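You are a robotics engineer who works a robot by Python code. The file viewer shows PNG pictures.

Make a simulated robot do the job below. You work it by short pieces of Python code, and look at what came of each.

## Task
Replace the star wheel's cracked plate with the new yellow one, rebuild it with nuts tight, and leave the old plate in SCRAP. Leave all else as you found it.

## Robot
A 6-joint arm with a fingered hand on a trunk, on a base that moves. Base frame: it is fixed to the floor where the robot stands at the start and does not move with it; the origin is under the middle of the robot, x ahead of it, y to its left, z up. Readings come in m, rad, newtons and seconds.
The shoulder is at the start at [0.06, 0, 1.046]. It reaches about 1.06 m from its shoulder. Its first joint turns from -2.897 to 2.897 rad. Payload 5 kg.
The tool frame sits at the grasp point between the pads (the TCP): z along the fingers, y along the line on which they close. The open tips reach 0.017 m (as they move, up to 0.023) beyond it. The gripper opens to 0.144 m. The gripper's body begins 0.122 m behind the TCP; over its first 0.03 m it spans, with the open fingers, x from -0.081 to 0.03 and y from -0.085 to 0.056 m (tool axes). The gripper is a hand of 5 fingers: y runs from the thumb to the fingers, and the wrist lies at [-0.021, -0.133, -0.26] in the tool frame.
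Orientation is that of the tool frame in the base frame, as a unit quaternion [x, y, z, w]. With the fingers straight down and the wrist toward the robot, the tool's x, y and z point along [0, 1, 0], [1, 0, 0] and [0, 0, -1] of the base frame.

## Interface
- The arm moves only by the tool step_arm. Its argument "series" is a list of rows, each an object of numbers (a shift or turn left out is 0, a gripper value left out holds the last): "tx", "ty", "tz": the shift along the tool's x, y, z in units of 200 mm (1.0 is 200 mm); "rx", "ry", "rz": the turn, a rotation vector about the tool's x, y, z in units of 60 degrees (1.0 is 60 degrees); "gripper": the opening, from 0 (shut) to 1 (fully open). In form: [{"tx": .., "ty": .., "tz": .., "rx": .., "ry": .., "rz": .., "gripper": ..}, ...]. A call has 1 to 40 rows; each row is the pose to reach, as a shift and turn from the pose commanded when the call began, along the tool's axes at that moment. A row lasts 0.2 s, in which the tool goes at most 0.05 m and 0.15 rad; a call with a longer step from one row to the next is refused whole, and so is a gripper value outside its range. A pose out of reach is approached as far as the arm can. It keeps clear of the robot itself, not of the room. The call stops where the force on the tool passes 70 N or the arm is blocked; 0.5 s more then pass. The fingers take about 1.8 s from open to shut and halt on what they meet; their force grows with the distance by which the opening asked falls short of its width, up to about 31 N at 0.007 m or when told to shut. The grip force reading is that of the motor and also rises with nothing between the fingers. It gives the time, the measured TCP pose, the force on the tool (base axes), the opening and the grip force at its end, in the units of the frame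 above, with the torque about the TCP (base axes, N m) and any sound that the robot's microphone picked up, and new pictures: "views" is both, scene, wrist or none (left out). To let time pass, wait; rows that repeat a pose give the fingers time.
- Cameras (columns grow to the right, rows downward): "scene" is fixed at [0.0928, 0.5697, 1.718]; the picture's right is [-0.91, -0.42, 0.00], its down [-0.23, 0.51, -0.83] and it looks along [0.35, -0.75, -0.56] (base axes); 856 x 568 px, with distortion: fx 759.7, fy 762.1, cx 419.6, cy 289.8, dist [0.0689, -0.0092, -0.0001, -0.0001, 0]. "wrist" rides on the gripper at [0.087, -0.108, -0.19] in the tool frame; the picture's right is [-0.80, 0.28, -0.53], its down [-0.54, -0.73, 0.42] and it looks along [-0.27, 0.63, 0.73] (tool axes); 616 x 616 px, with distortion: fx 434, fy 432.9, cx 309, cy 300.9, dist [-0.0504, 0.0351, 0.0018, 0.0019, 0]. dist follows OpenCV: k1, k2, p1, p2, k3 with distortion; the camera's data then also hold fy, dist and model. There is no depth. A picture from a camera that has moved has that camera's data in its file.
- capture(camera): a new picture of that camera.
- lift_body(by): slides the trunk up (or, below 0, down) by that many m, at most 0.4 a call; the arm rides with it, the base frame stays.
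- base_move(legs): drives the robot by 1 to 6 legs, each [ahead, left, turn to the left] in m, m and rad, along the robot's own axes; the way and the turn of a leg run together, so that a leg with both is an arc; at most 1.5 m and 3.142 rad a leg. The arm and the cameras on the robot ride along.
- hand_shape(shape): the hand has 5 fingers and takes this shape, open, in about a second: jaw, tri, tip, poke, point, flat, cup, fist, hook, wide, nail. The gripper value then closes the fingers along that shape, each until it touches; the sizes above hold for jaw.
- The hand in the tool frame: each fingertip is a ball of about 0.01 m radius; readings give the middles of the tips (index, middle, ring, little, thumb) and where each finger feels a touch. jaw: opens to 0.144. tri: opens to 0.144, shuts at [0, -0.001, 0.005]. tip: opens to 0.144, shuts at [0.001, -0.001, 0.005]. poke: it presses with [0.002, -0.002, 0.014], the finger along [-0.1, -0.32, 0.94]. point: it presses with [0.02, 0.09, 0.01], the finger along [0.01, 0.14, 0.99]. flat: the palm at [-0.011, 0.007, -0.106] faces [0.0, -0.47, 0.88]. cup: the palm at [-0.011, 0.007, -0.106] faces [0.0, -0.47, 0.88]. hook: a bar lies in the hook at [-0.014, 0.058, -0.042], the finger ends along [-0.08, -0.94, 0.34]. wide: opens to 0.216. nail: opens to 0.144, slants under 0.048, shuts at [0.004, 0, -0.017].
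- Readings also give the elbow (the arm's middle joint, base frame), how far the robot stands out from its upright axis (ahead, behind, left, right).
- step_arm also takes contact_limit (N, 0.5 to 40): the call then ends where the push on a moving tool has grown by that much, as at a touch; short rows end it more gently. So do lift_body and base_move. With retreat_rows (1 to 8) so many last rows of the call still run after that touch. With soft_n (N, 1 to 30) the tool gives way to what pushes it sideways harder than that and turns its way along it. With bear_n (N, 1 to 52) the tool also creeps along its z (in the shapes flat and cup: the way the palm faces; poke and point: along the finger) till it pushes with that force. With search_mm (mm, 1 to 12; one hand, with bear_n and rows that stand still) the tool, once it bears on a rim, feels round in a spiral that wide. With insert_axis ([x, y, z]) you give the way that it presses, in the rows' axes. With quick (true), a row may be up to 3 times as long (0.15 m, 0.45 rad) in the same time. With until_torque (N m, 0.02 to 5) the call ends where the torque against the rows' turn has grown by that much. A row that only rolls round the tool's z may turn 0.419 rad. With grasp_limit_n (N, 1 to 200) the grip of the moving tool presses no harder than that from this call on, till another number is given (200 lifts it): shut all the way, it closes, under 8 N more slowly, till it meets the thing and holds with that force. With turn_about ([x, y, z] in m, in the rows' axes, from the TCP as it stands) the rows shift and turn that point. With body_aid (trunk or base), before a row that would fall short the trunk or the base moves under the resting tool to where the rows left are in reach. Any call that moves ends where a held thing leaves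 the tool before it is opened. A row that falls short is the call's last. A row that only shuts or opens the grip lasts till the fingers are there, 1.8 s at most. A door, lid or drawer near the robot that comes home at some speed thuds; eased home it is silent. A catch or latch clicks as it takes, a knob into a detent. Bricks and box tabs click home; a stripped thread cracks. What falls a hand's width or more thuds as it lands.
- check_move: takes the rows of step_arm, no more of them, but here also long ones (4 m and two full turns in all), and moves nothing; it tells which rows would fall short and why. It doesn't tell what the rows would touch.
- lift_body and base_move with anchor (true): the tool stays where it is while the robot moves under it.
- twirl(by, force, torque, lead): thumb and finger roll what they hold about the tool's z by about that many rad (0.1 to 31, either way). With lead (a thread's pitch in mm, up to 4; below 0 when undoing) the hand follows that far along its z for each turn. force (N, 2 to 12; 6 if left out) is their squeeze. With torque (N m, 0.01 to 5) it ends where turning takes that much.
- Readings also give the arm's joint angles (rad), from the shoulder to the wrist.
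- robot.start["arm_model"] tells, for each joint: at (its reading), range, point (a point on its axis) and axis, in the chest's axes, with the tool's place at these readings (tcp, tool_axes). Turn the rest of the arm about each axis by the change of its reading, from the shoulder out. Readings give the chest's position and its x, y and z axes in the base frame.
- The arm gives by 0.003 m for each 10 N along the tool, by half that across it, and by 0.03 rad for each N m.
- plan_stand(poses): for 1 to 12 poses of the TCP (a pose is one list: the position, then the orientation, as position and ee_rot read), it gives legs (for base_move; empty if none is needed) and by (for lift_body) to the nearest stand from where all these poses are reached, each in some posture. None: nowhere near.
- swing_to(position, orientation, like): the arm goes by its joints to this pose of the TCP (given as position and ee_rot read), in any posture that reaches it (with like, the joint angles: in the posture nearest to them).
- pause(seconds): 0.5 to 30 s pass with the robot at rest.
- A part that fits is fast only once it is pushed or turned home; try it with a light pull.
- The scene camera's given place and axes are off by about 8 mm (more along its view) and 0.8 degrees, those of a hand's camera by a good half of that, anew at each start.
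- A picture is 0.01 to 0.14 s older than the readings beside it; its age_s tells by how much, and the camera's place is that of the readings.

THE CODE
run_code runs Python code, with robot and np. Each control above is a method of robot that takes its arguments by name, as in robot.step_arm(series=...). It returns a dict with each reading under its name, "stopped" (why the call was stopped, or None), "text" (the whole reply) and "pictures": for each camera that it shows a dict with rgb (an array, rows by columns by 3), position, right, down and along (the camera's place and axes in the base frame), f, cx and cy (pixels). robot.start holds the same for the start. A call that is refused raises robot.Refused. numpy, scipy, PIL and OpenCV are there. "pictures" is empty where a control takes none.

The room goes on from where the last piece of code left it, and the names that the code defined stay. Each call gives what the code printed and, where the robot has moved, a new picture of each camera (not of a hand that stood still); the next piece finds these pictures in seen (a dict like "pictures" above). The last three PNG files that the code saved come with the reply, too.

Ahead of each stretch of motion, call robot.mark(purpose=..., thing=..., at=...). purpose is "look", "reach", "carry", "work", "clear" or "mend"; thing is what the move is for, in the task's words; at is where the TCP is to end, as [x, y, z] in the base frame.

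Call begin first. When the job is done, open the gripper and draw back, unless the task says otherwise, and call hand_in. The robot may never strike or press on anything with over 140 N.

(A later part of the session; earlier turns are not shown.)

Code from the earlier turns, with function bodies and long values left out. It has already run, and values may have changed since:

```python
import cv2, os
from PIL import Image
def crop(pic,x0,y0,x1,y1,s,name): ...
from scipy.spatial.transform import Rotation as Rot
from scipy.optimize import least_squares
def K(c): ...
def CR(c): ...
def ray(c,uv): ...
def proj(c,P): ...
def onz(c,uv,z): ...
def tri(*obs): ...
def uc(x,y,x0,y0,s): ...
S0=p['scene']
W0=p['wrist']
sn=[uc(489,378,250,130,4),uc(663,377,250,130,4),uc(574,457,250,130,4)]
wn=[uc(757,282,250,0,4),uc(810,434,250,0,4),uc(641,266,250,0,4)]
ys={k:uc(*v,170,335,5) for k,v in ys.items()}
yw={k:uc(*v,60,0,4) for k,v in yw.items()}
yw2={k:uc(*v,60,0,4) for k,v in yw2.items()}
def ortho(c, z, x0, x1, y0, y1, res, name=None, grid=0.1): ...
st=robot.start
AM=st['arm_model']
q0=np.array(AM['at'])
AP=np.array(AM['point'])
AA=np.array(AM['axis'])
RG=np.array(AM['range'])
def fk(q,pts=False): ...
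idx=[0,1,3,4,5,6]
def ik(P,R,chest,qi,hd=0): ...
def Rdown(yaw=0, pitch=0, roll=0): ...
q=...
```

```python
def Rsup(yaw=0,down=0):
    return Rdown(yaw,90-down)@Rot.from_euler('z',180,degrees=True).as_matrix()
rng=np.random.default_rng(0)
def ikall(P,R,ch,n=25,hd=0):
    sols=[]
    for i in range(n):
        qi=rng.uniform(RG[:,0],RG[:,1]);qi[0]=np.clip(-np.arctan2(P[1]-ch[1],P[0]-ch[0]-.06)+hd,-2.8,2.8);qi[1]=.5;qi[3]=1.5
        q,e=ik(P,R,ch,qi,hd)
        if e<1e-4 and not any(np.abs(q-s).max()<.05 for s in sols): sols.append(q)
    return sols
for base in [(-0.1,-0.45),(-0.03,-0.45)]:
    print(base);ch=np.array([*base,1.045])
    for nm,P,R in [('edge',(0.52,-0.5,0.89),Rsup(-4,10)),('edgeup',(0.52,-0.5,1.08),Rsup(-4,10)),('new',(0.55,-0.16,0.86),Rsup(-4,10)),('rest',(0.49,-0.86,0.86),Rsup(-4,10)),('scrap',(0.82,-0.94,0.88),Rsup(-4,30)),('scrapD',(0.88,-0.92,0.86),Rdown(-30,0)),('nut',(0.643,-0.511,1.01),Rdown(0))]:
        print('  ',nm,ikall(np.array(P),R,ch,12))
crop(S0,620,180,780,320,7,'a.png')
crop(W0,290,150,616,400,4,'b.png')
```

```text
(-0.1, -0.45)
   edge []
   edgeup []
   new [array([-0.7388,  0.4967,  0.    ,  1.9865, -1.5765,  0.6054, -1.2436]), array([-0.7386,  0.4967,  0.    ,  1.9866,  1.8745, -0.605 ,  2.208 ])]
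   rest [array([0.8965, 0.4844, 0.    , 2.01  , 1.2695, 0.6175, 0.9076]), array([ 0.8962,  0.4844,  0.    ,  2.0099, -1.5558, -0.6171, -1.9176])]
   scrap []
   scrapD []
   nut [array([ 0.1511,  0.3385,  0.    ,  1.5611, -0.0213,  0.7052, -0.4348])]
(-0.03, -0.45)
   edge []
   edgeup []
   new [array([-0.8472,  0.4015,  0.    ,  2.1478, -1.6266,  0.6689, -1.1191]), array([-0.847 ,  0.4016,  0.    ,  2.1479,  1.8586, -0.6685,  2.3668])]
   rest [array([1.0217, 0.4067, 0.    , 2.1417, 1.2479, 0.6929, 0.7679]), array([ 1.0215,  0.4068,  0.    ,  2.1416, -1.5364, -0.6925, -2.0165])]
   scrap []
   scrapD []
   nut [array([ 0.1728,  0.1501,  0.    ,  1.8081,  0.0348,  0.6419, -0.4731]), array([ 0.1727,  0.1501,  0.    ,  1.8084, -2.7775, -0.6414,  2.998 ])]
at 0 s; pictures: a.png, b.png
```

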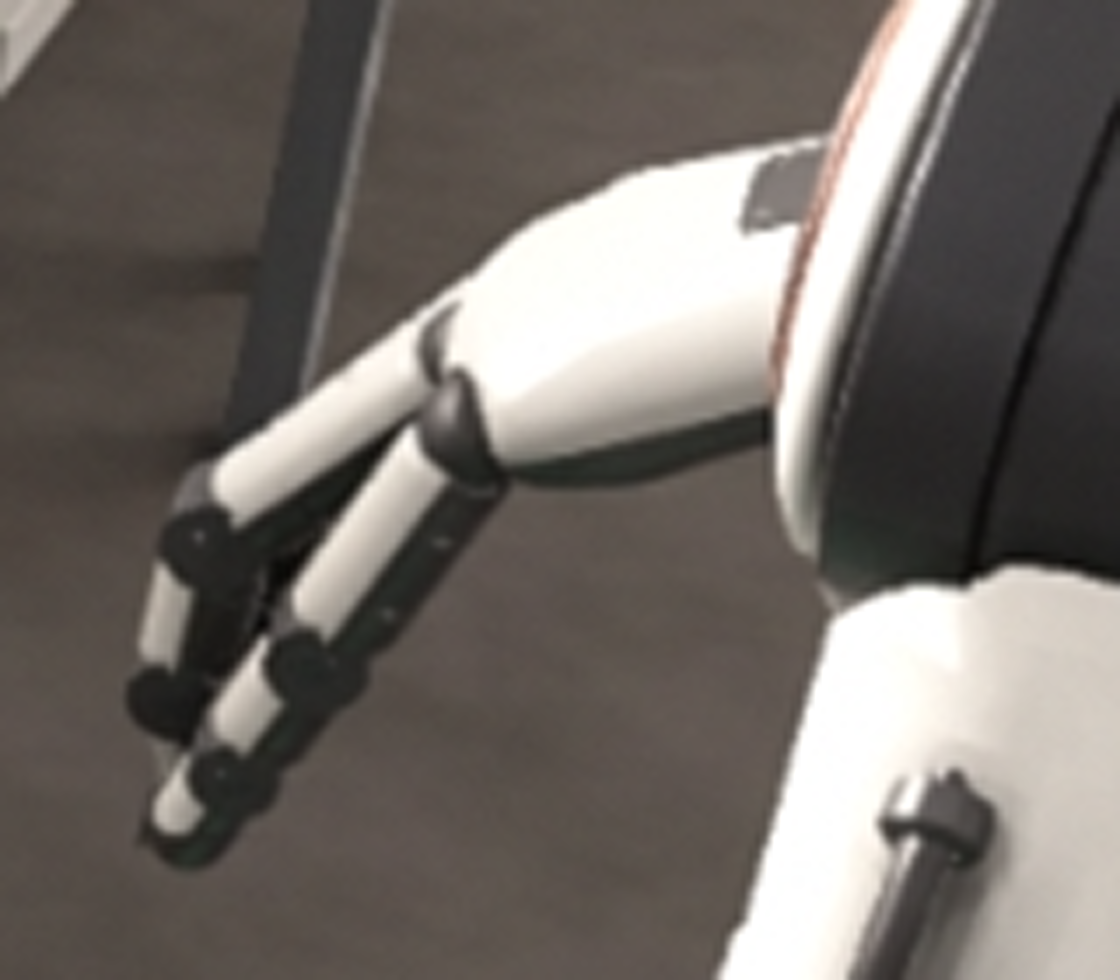

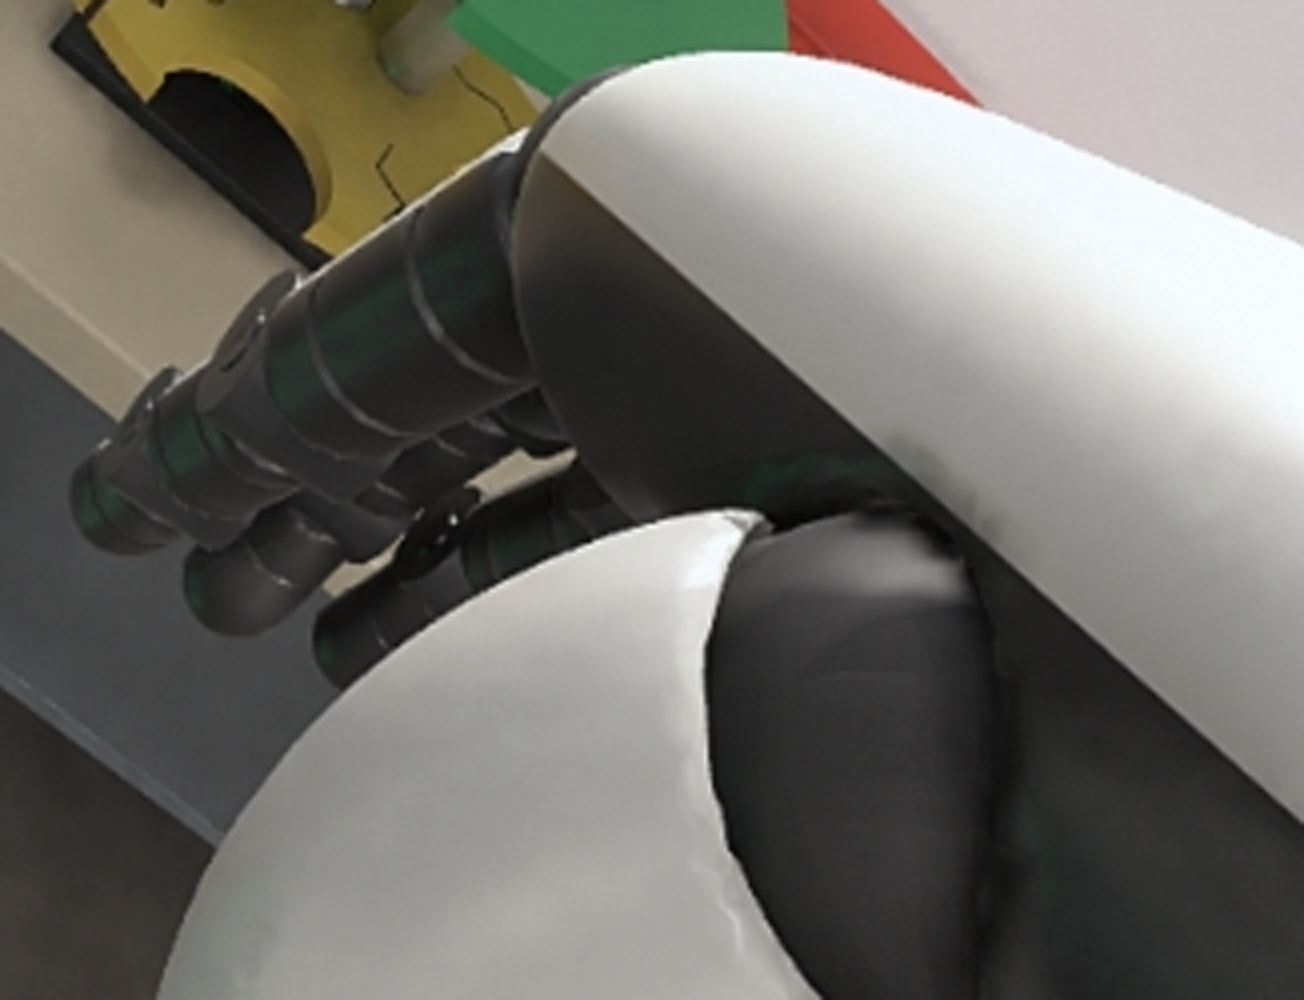

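```python
from scipy.spatial.transform import Slerp
LOG=[];PICS=[]
class Sx: pass
G=Sx()
def pose(r): return np.array(r['position'],float),Rot.from_quat(r['ee_rot']).as_matrix()
def note(r,show=True,resync=False,full=False):
    G.r=r;LOG.append({k:v for k,v in r.items() if k!='pictures'})
    P,R=pose(r)
    if resync or r.get('stopped'): G.P,G.R=P,R
    for k,c in (r.get('pictures') or {}).items(): keep(k,c)
    if full: print(r['text'])
    elif show:
        print('t%.1f'%r['clock'],'P',P,'dP(mm)',np.round((P-G.P)*1e3,1),'dR(mrad)',np.round(Rot.from_matrix(R@G.R.T).as_rotvec()*1e3,1),'F',r['ft_force'],'T',r['wrist_torque'],'op',r['opening'],'gf',r['grip_force'],'stop',r.get('stopped'))
        ex={k:v for k,v in r.items() if k not in('stopped','text','clock','position','ee_rot','ft_force','wrist_torque','opening','grip_force','shape','fingertips','joint angles','elbow','trunk travel left (down, up)','robot x, y, heading','stands out','chest position','chest axes','pictures')}
        if ex: print('   ',ex)
    return r
def keep(k,c):
    c=dict(c);c['cam']=k;c['P'],c['R']=pose(G.r);c['tips']=np.array(G.r['fingertips']);c['Pc'],c['Rc']=G.P.copy(),G.R.copy();c['id']=len(PICS);PICS.append(c)
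    setattr(G,k,c);return c
G.r=robot.start;G.P,G.R=pose(G.r);G.g=1.0
S0=keep('scene',S0);W0=keep('wrist',W0)
robot.mark(purpose='reach',thing='star wheel nuts',at=[0.07,-0.915,1.036])
r=note(robot.base_move(legs=[[-0.04,-0.45,0]]),resync=True,full=True)
r=note(robot.hand_shape(shape='tip'),full=True)
```

```text
clock: 2.6
position: [0.0693, -0.9205, 1.0347]
ee_rot: [0.709, 0.705, 0.004, -0.001]
ft_force: [0.0, -0.2, -0.4]
wrist_torque: [0.13, -0.01, 0.05]
opening: 0.1438
grip_force: 0.1
shape: jaw
fingertips: [[0.0082, 0.0812, 0.0045], [-0.0159, 0.0821, 0.0061], [-0.0385, 0.0824, -0.0002], [-0.0611, 0.0801, -0.026], [0.0002, -0.0832, 0.0026]]
joint angles: [1.737, 0.143, 0.0, 1.754, 0.133, 1.689, -2.41]
elbow: [0.0028, -0.542, 1.3907]
trunk travel left (down, up): [-0.455, 0.135]
robot x, y, heading: [-0.0469, -0.4559, -0.006]
stands out: [0.319, 0.319, 0.319, 0.553]
chest position: [-0.0418, -0.4575, 1.0465]
chest axes: [[1.0, -0.0047, 0.0005], [0.0047, 1.0, 0.0021], [-0.0005, -0.0021, 1.0]]
clock: 3.5
position: [0.0698, -0.9192, 1.0345]
ee_rot: [0.709, 0.706, 0.001, 0.0]
ft_force: [0.0, 0.3, -0.2]
wrist_torque: [-0.02, 0.0, 0.0]
opening: 0.14
grip_force: 0.0
shape: tip
fingertips: [[0.0014, 0.0753, 0.0064], [-0.0126, -0.0046, -0.0601], [-0.0361, -0.0096, -0.0755], [-0.0527, -0.013, -0.0783], [0.0002, -0.0832, 0.0026]]
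joint angles: [1.737, 0.145, 0.0, 1.754, 0.134, 1.686, -2.41]
elbow: [0.0048, -0.5428, 1.3939]
trunk travel left (down, up): [-0.455, 0.135]
robot x, y, heading: [-0.0391, -0.4559, -0.006]
stands out: [0.319, 0.319, 0.319, 0.553]
chest position: [-0.0414, -0.4553, 1.045]
chest axes: [[1.0, -0.0047, 0.0005], [0.0047, 1.0, 0.0009], [-0.0005, -0.0009, 1.0]]
at 4 s; pictures: scene, wrist
```

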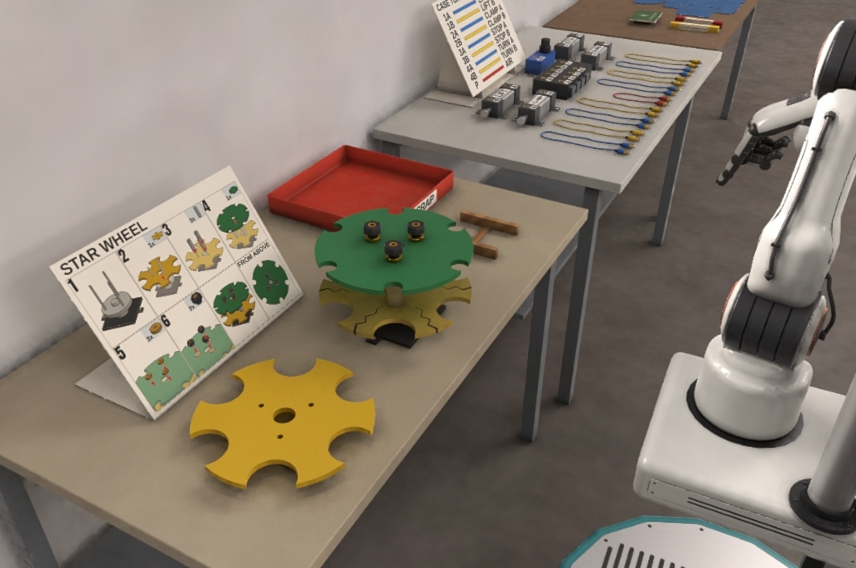

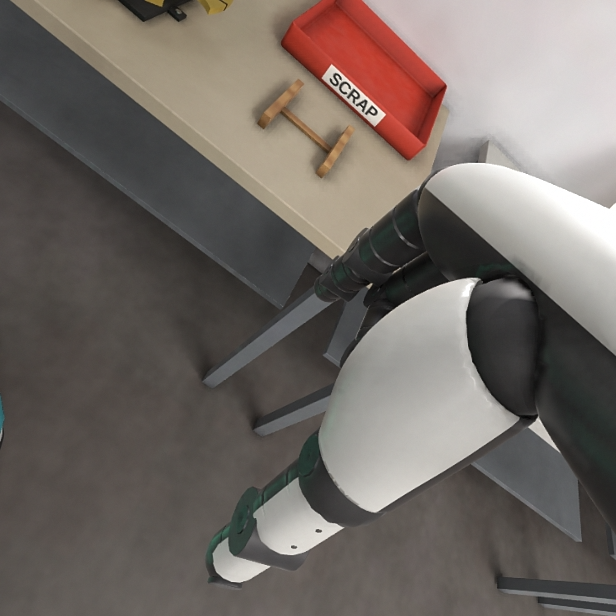

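```python
def rel_row(P,R,g=None):
    t=G.R.T@(P-G.P)/0.2;rv=Rot.from_matrix(G.R.T@R).as_rotvec()/np.radians(60)
    d=dict(tx=float(t[0]),ty=float(t[1]),tz=float(t[2]),rx=float(rv[0]),ry=float(rv[1]),rz=float(rv[2]))
    if g is not None: d['gripper']=float(np.clip(g,0,1))
    return d
def plan(wps,v=0.04,blend=0.03,acc=0.014,vend=None):
    # wps: list of (P,R or None,g or None); rounded corners, eased ends; v in m per row
    W=[(G.P,G.R,G.g)]
    for w in wps:
        w=list(w)+[None]*(3-len(w));W.append((np.array(w[0],float),W[-1][1] if w[1] is None else w[1],W[-1][2] if w[2] is None else w[2]))
    L=[max(np.linalg.norm(b[0]-a[0]),Rot.from_matrix(a[1].T@b[1]).magnitude()*0.33,1e-5) for a,b in zip(W,W[1:])]
    s=np.r_[0,np.cumsum(L)];PP=np.array([w[0] for w in W]);sl=Slerp(s,Rot.from_matrix([w[1] for w in W]));gg=np.array([w[2] for w in W])
    lin=lambda u:np.array([np.interp(u,s,PP[:,i]) for i in range(3)])
    def at(u):
        for i in range(1,len(W)-1):
            b=min(blend,L[i-1]/2,L[i]/2)
            if abs(u-s[i])<b:
                t=(u-s[i]+b)/(2*b);return (1-t)**2*lin(s[i]-b)+2*t*(1-t)*PP[i]+t*t*lin(s[i]+b)
        return lin(u)
    n=1
    while True:
        sp=np.array([min(v,acc*(i+.6),acc*(n-1-i+.5)) for i in range(n)])
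        if sp.sum()>=s[-1]: break
        n+=1
    us=np.minimum(np.cumsum(sp)/sp.sum()*s[-1],s[-1])
    chg=np.abs(gg-gg[0]).max()>1e-6
    return [(at(u),sl(u).as_matrix(),float(np.interp(u,s,gg)) if chg else None) for u in us]
def run(poses,views='both',show=True,full=False,resync=False,**kw):
    rows=[rel_row(*p) for p in poses]
    if views: kw['views']=views
    r=robot.step_arm(series=rows,**kw)
    G.P,G.R=np.array(poses[-1][0],float),poses[-1][1]
    for p in poses:
        if len(p)>2 and p[2] is not None: G.g=p[2]
    return note(r,show=show,full=full,resync=resync)
def go(wps,v=0.04,blend=0.03,acc=0.014,hold=0,**kw):
    ps=plan(wps,v,blend,acc);return run(ps+[ps[-1]]*hold,**kw)
def chk(wps,v=0.04,blend=0.03):
    r=robot.check_move(series=[rel_row(*p) for p in plan(wps,v,blend)]);print(r['text'])
G.P=np.array([0.0696,-0.9197,1.035]);G.R=Rdown(np.degrees(-0.0047))
keep('wrist',seen['wrist']);keep('scene',seen['scene'])
chk([((0.36,-0.70,1.11),Rdown(0)),((0.617,-0.549,1.07),)])
robot.mark(purpose='reach',thing='first nut',at=[0.617,-0.549,1.015])
r=go([((0.36,-0.70,1.11),Rdown(0),0.7)],v=0.045)
```

```text
every row is in reach
fingertips at the last pose, as now bent (base frame): [[0.693, -0.547, 1.066], [0.612, -0.561, 1.132], [0.607, -0.584, 1.147], [0.604, -0.6, 1.151], [0.534, -0.548, 1.069]]
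t7.0 P [ 0.3598 -0.6983  1.1114] dP(mm) [-0.2  1.7  1.4] dR(mrad) [ 2.8 -0.  -4.2] F [-0.3, -0.4, -0.1] T [0.02, -0.01, -0.04] op 0.1042 gf 0.1 stop None
    {"joints allow a turn about the tool's z of": [0.349, -1.222]}
at 7 s; pictures: scene, wrist
```

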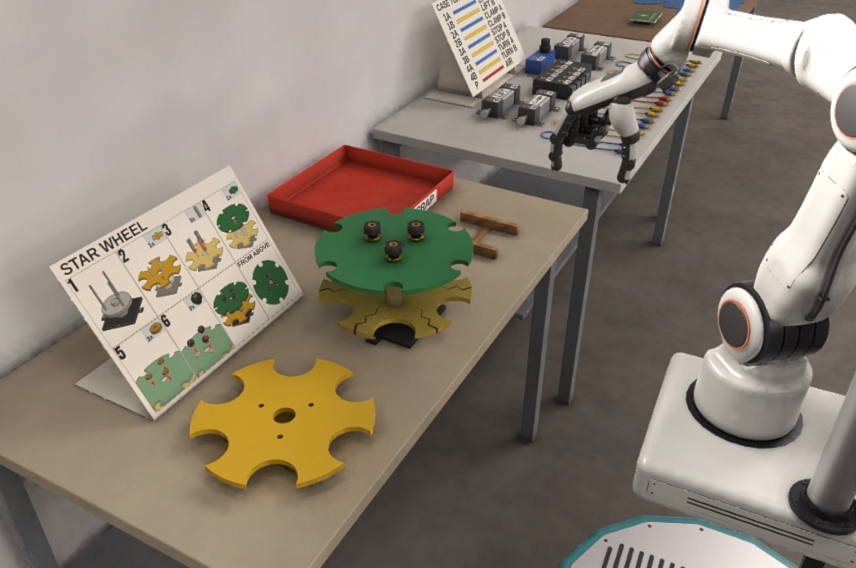

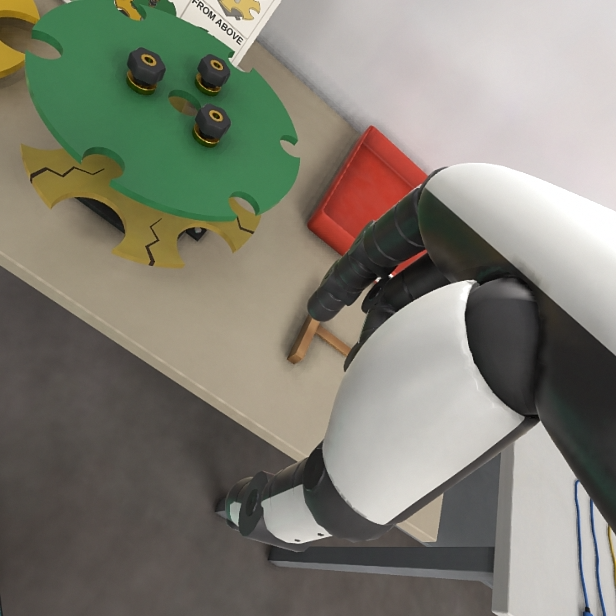

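```python
W1=PICS[2];W2=G.wrist;S2=G.scene
print([(c['id'],c['cam']) for c in PICS])
r=go([((0.55,-0.585,1.09),Rdown(0),0.42)],v=0.045)
W3=G.wrist;S3=G.scene
crop(W2,0,0,310,280,4,'a.png');crop(W3,100,100,410,410,4,'b.png');crop(S3,380,60,560,240,6,'c.png');print(r['fingertips'])
```

```text
[(0, 'scene'), (1, 'wrist'), (2, 'scene'), (3, 'wrist'), (4, 'scene'), (5, 'scene'), (6, 'wrist')]
t9.4 P [ 0.5517 -0.5838  1.0924] dP(mm) [1.7 1.2 2.4] dR(mrad) [ 0.   2.8 -2.8] F [-0.3, 1.0, 0.4] T [0.02, 0.0, -0.03] op 0.0593 gf 0.0 stop None
    {"joints allow a turn about the tool's z of": [2.443, -1.745]}
[[-0.0005, 0.0397, 0.006], [-0.0117, -0.005, -0.0666], [-0.0351, -0.0102, -0.0786], [-0.0518, -0.0119, -0.0872], [0.0003, -0.0408, 0.0036]]
at 9 s; pictures: scene, wrist, a.png, b.png, c.png
```

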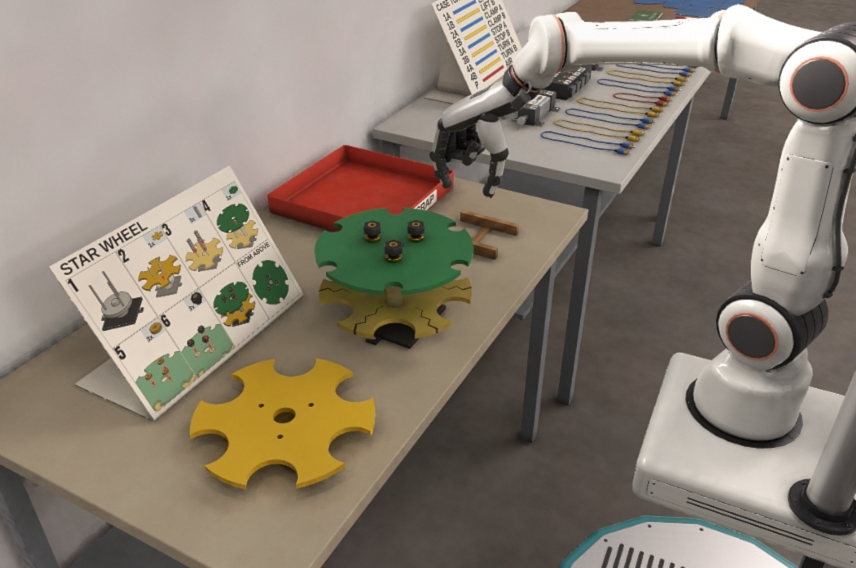

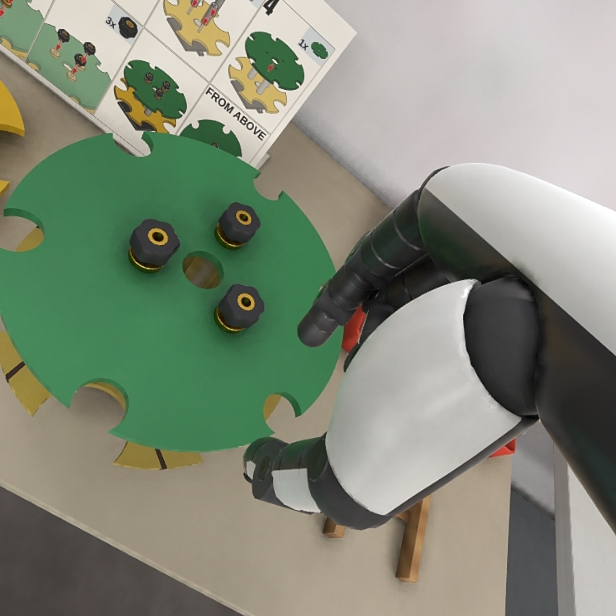

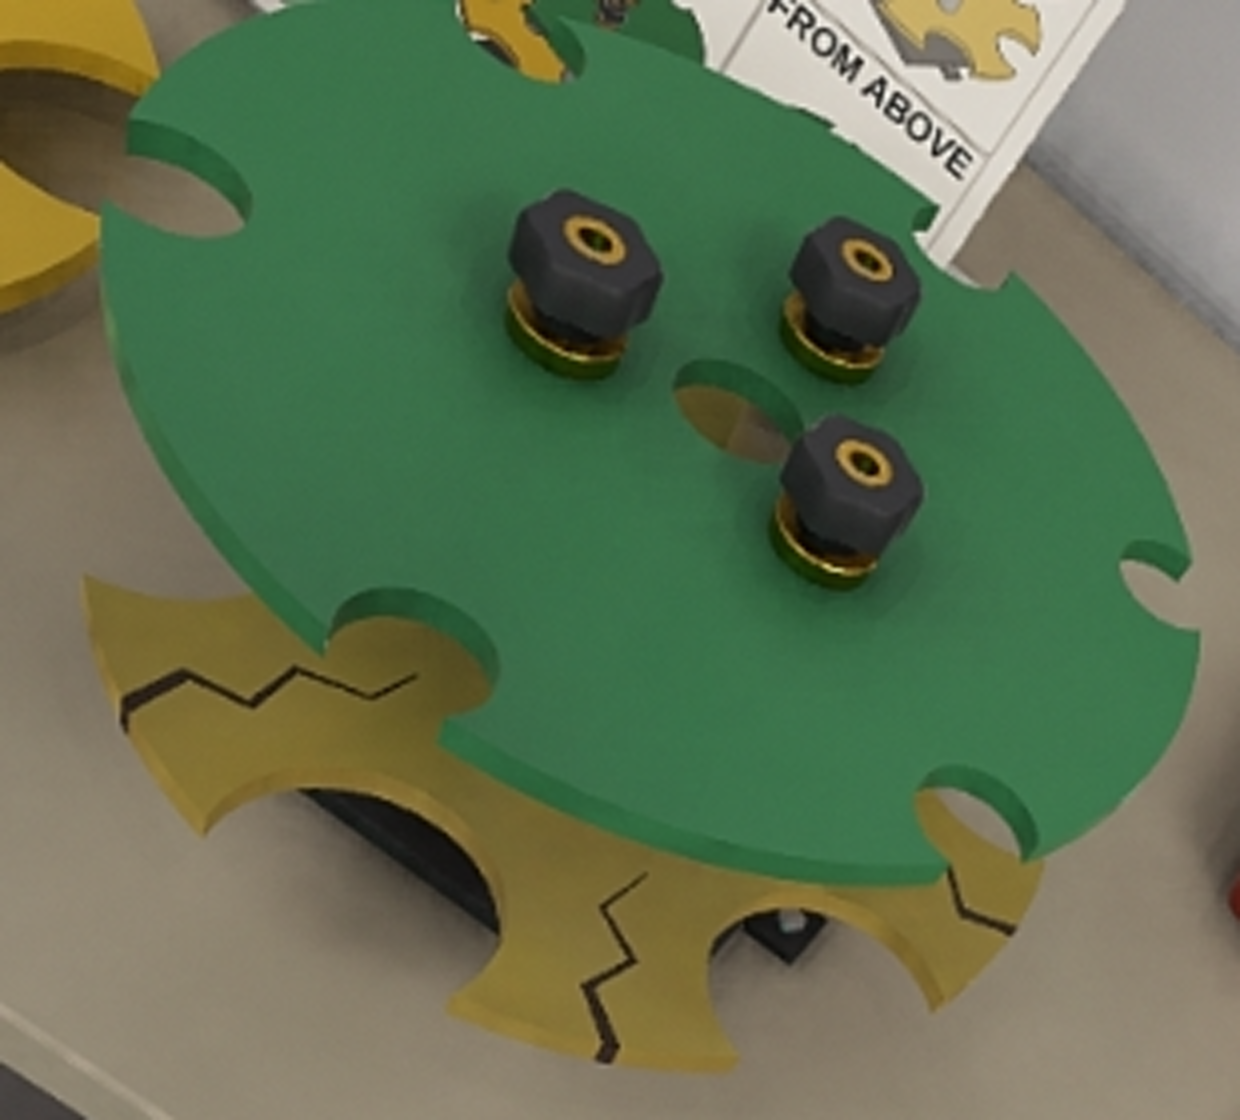

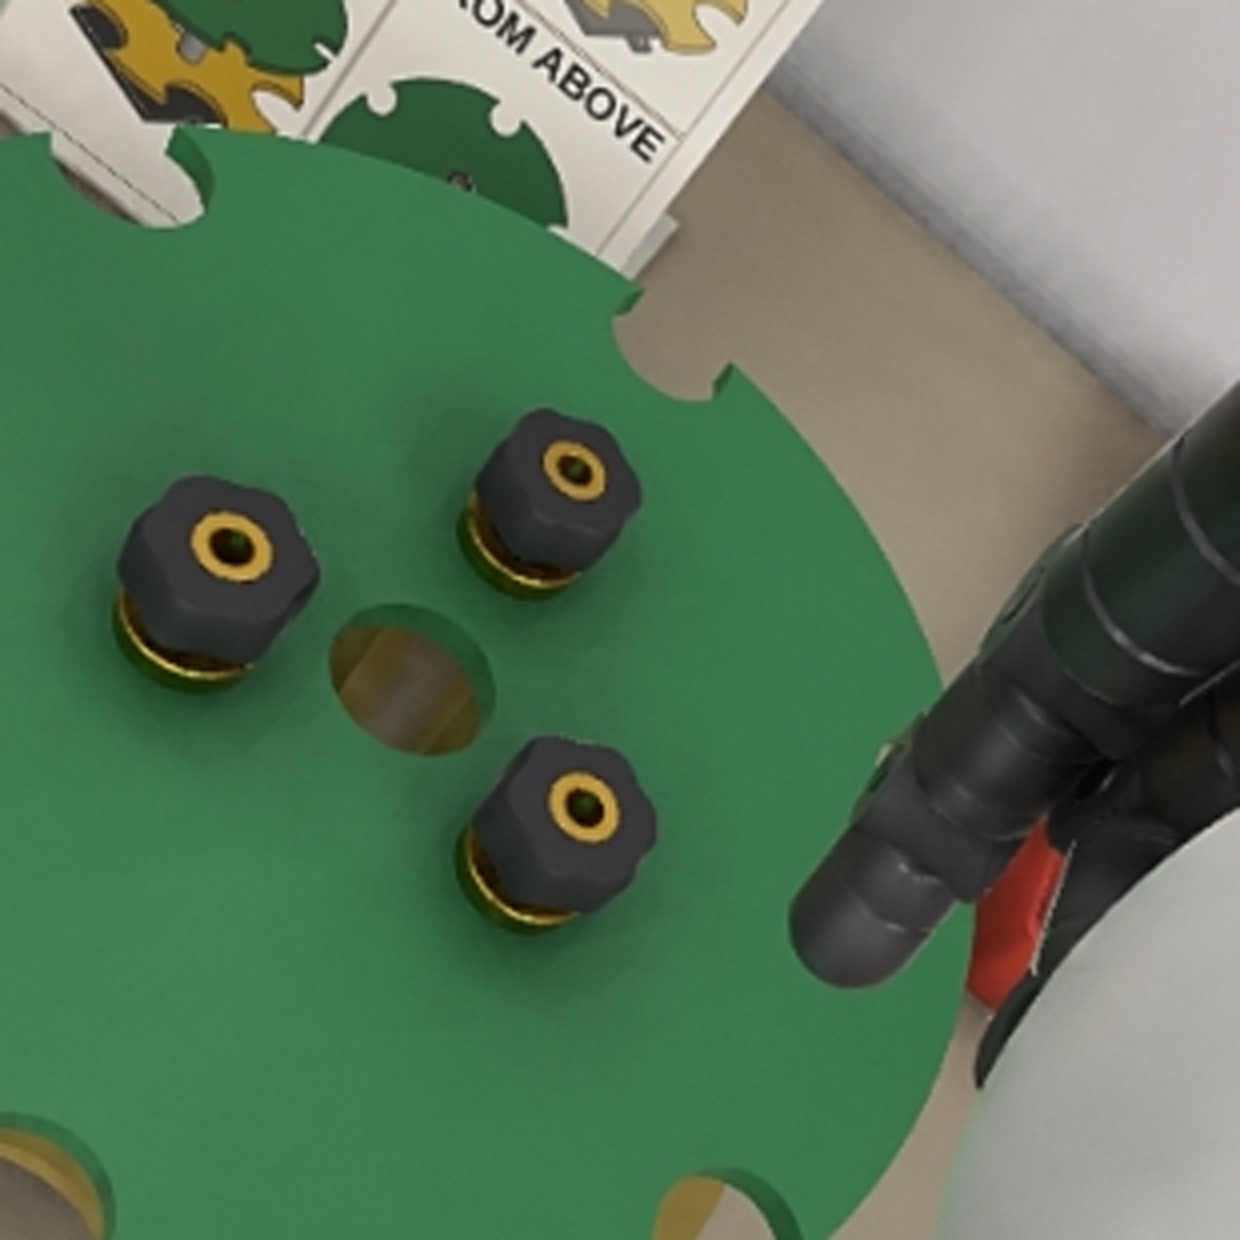

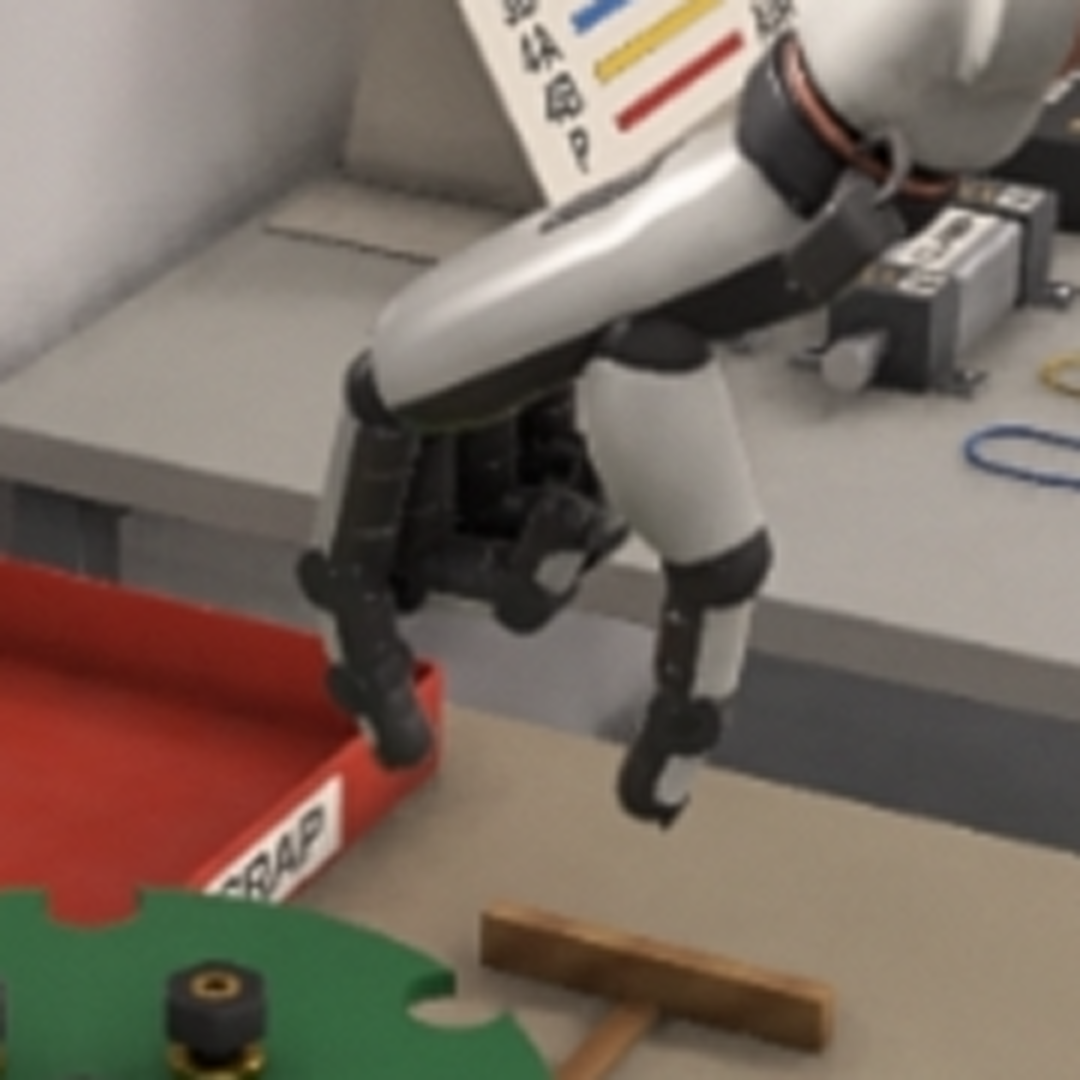

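```python
W1=PICS[3]
for c in [W0,W1,W2,W3]:
    print(c['R'].T@(c['position']-c['P']),(c['R'].T@CR(c).T).T.ravel(), c['Rc'].T@(c['position']-c['Pc']))
def gcrop(pic,x0,y0,x1,y1,s,name,step=10,pts=None,gam=1.0):
    im=pic['rgb'][y0:y1,x0:x1]
    if gam!=1: im=(255*(im/255.)**gam).astype(np.uint8)
    c=cv2.resize(im,None,fx=s,fy=s,interpolation=cv2.INTER_CUBIC)
    if pts is not None:
        for u,v in np.atleast_2d(pts):
            cv2.circle(c,(int(round(((u-x0+.5)*s-.5)*8)),int(round(((v-y0+.5)*s-.5)*8))),10,(255,0,255),-1,cv2.LINE_AA,3)
    Image.fromarray(c).save(name)
def brass(c,uv,rad):
    im=c['rgb'].astype(float);u,v=uv;s=6
    x0,y0=int(u-rad),int(v-rad);pt=cv2.resize(im[y0:y0+2*rad+1,x0:x0+2*rad+1],None,fx=s,fy=s,interpolation=cv2.INTER_CUBIC)
    y=pt[...,0]-pt[...,2]*0.6;yy,xx=np.mgrid[:y.shape[0],:y.shape[1]];cc=y.shape[0]/2
    disk=np.hypot(xx-cc,yy-cc)<cc
    m=((y>(np.percentile(y[disk],92)+np.percentile(y[disk],15))/2)&disk).astype(np.uint8)
    cs,_=cv2.findContours(m,cv2.RETR_EXTERNAL,cv2.CHAIN_APPROX_NONE);cn=max(cs,key=cv2.contourArea)
    e=cv2.fitEllipse(cv2.convexHull(cn));return np.array(uc(*e[0],x0,y0,s)),np.array(e[1])/s
OBS={}
def ob(name,c,uv,sig=0.5): OBS[(name,c['id'])]=(np.array(uv,float),sig)
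for c,pts,rad in [(S0,sn,6),(W0,wn,6),(W2,[uc(867,261,0,0,4),uc(864,466,0,0,4),uc(595,240,0,0,4)],10),(W3,[uc(575,470,100,100,4),uc(584,806,100,100,4),uc(232,545,100,100,4)],13)]:
    for nm,uv in zip(['nB','nR','nL'],pts):
        q,e=brass(c,uv,rad);print(nm,c['id'],np.round(uv,1),q,e);ob(nm,c,q,0.3)
crop(W1,230,0,470,200,5,'a.png');crop(W3,0,100,350,480,3,'b.png');crop(S0,300,190,540,360,6,'c.png')
```

```text
[ 0.0878 -0.1094 -0.1899] [-0.7965  0.283  -0.5343 -0.5422 -0.7252  0.4242 -0.2676  0.6276  0.7311] [ 0.0878 -0.1094 -0.1899]
[ 0.0876 -0.1092 -0.191 ] [-0.7976  0.2823 -0.533  -0.5399 -0.7283  0.4221 -0.2691  0.6243  0.7333] [ 0.0878 -0.1093 -0.1905]
[ 0.0867 -0.1086 -0.1891] [-0.7953  0.2833 -0.5359 -0.543  -0.7259  0.4222 -0.2694  0.6267  0.7312] [ 0.0883 -0.1084 -0.1907]
[ 0.0865 -0.1085 -0.1893] [-0.7978  0.282  -0.5329 -0.5404 -0.7264  0.4246 -0.2674  0.6267  0.7319] [ 0.088 -0.106 -0.192]
nB 0 [371.9 224.1] [371.4679 224.2737] [5.3196 8.8216]
nR 0 [415.4 223.9] [415.4995 223.8646] [5.0149 9.0101]
nL 0 [393.1 243.9] [392.8426 243.7656] [5.156 8.839]
nB 1 [438.9  70.1] [438.7463  70.4607] [4.1422 9.9561]
nR 1 [452.1 108.1] [451.9061 107.772 ] [ 4.5788 10.6868]
nL 1 [409.9  66.1] [409.9425  66.3057] [ 4.841  11.0351]
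nB 6 [216.4  64.9] [216.2716  64.5425] [ 8.0293 14.5988]
nR 6 [215.6 116.1] [215.5581 115.2922] [ 9.2124 15.4803]
nL 6 [148.4  59.6] [148.3132  59.4703] [ 9.3155 16.9579]
nB 8 [243.4 217.1] [243.2945 217.1652] [12.3533 17.3651]
nR 8 [245.6 301.1] [245.6162 301.3852] [15.2863 18.8738]
nL 8 [157.6 235.9] [157.4758 236.2752] [15.919  20.7468]
at 9 s; pictures: a.png, b.png, c.png
```

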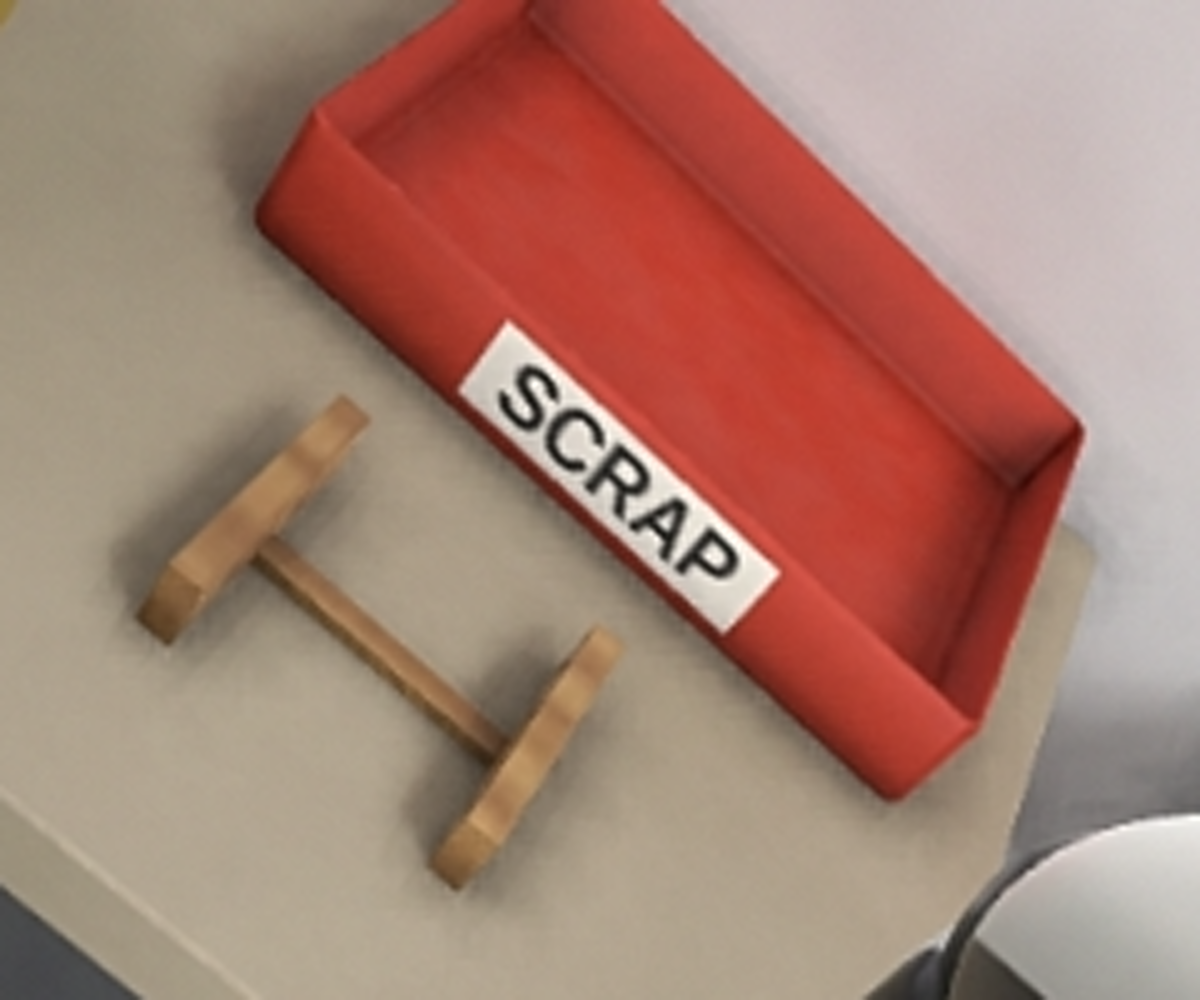

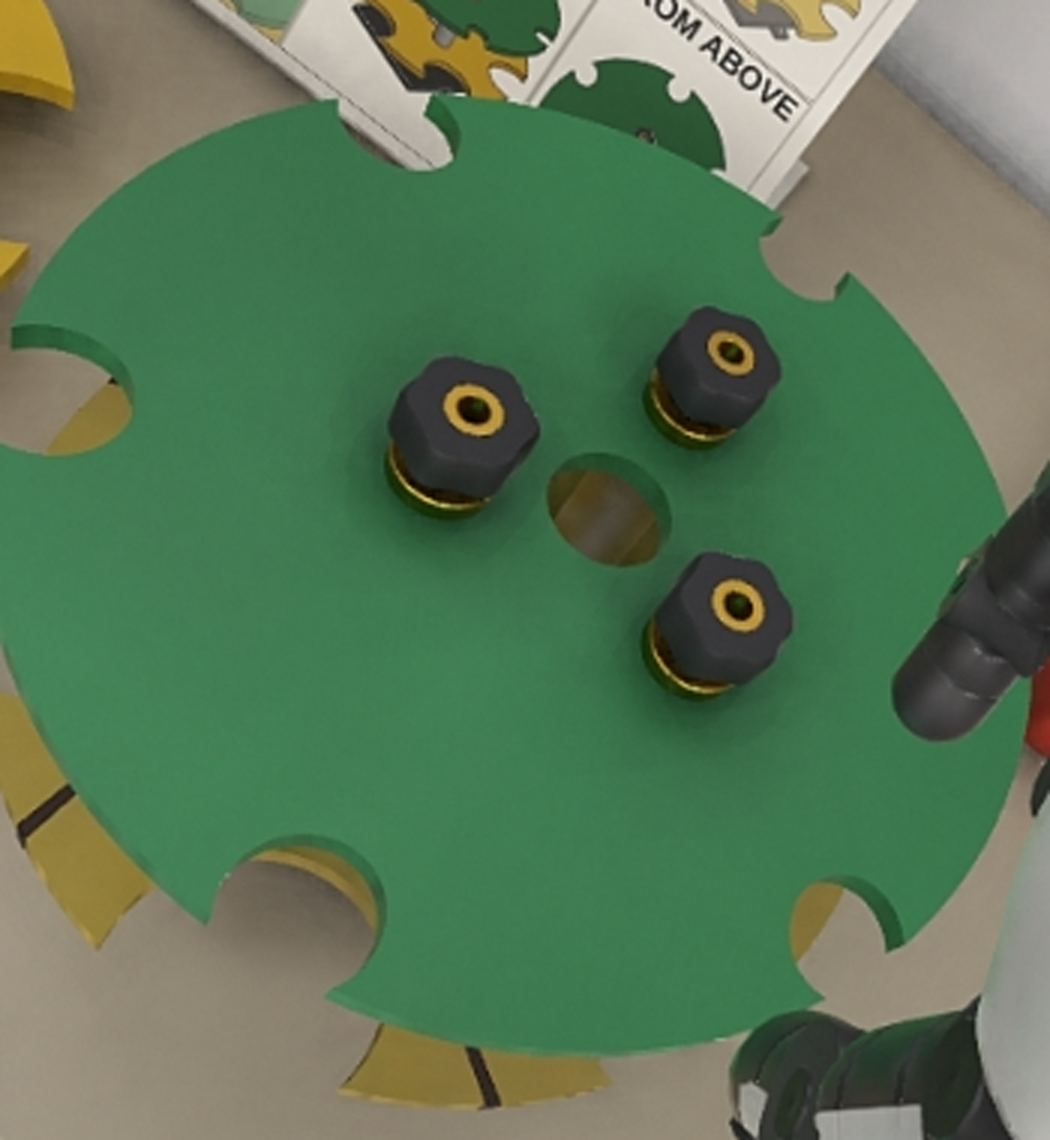

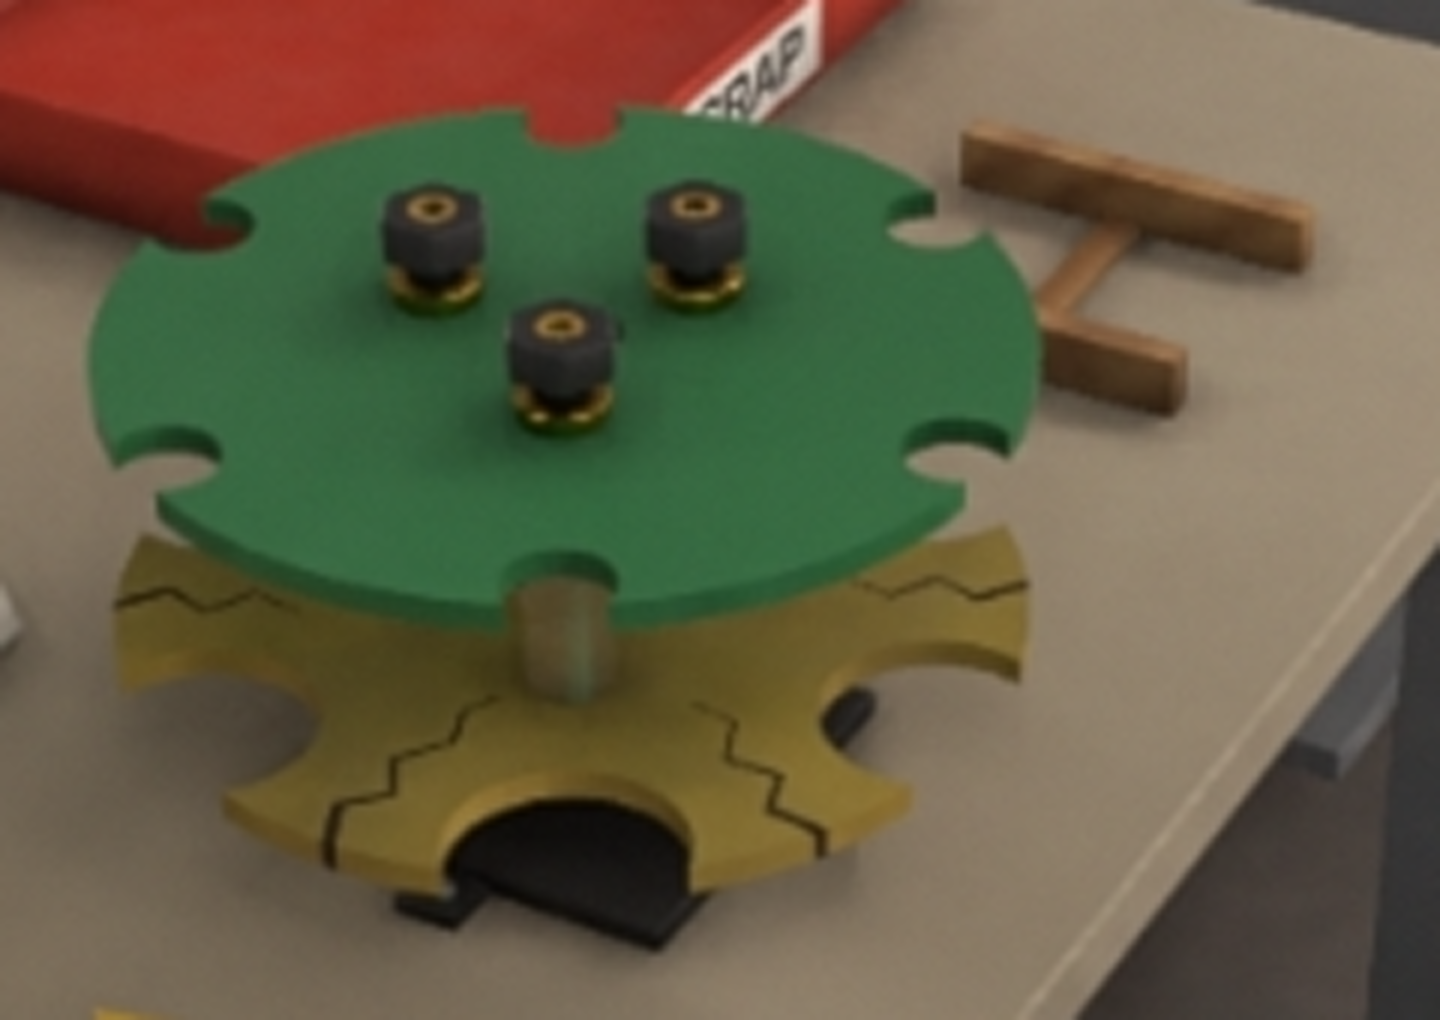

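```python
def obs(c,org,s,d,sig=0.6):
    for k,v in d.items(): ob(k,c,uc(*v,*org,s),sig)
obs(W3,(0,100),3,{'g0+':(778,215),'g0-':(849,273),'g1+':(337,100),'g1-':(428,94),'g2-':(13,325),'g3-':(207,921),'g3+':(327,995),'g4-':(824,998),'g4+':(902,945),'o3+':(340,1092),'o4-':(611,1084),'o3-':(97,948)})
obs(W2,(0,0),4,{'g0+':(936,204),'g0-':(1012,271),'g2-':(129,119),'g2+':(103,201),'g3-':(328,624),'g3+':(439,719),'g4-':(948,860),'g4+':(1040,838),'g5-':(1199,632),'g5+':(1192,560),'o2+':(84,575),'o3-':(201,812),'o3+':(449,995),'o4-':(738,1054),'o4+':(942,991)})
obs(S0,(300,190),6,{'g5+':(525,108),'g5-':(621,105),'g0-':(204,200),'g0+':(148,239),'g4+':(934,193),'g4-':(986,231),'g3+':(1010,433),'g3-':(964,484),'g1-':(116,443),'g1+':(157,494),'o4-':(1004,525),'o3+':(1021,656),'o3-':(912,790),'o1+':(223,797),'o0+':(142,535),'o1-':(122,668),
   'rFRb':(1304,272),'rFLb':(1172,416),'rBR':(976,120),'rFR':(1313,207)})
obs(W0,(250,0),4,{'g2-':(342,176),'g3-':(556,522),'g3+':(626,606),'o3-':(213,505),'o3+':(327,676),'o2+':(199,368),'o2-':(266,297)},1.0)
obs(W1,(230,0),5,{'rFLb':(137,616),'rFRb':(430,864),'rBR':(624,646),'rFR':(494,845),'tFR':(977,724),'tBR':(1084,428),'tFL':(316,108)},0.8)
obs(S0,(250,130),4,{'tFR':(814,164),'tBR':(381,61),'tBL':(72,259)},0.8)
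obs(W3,(0,0),1,{'rFRb':(396,577),'card':(356,33)},0.8)
obs(W2,(0,0),1,{'tBL':(372,126)},0.8)
obs(S0,(40,155),4,{'card':(758,41)},0.6)
for k,v in ys.items(): ob('y'+k,S0,v,0.5)
for k,v in yw2.items(): ob('y'+k,W0,v,0.6)
HE_t=np.mean([c['R'].T@(c['position']-c['P']) for c in [W0,W1,W2,W3]],0)
HE_R=Rot.from_matrix([c['R'].T@CR(c).T for c in [W0,W1,W2,W3]]).mean().as_matrix()
print(HE_t)
for c in [W0,W1,W2,W3]:
    cc=dict(c,position=HE_t,right=HE_R[:,0],down=HE_R[:,1],along=HE_R[:,2]);print(proj(cc,c['tips'][[0,4]]).ravel())
cc=dict(W3,position=HE_t,right=HE_R[:,0],down=HE_R[:,1],along=HE_R[:,2])
gcrop(W3,220,280,360,520,5,'a.png',pts=proj(cc,W3['tips'][[0,4]]))
gcrop(W2,200,260,360,560,4,'b.png',pts=proj(cc,W2['tips'][[0,4]]))
gcrop(S3,420,150,520,210,12,'c.png',pts=proj(S3,S3['P']+S3['tips'][[0,4]]@S3['R'].T))
```

```text
[ 0.0871 -0.1089 -0.1898]
[328.7584 280.7835 247.0114 561.5982]
[333.0058 294.2098 247.0114 561.5982]
[328.9595 312.7585 261.8876 510.4136]
[321.1332 338.151  278.2564 465.6873]
at 9 s; pictures: a.png, b.png, c.png
```

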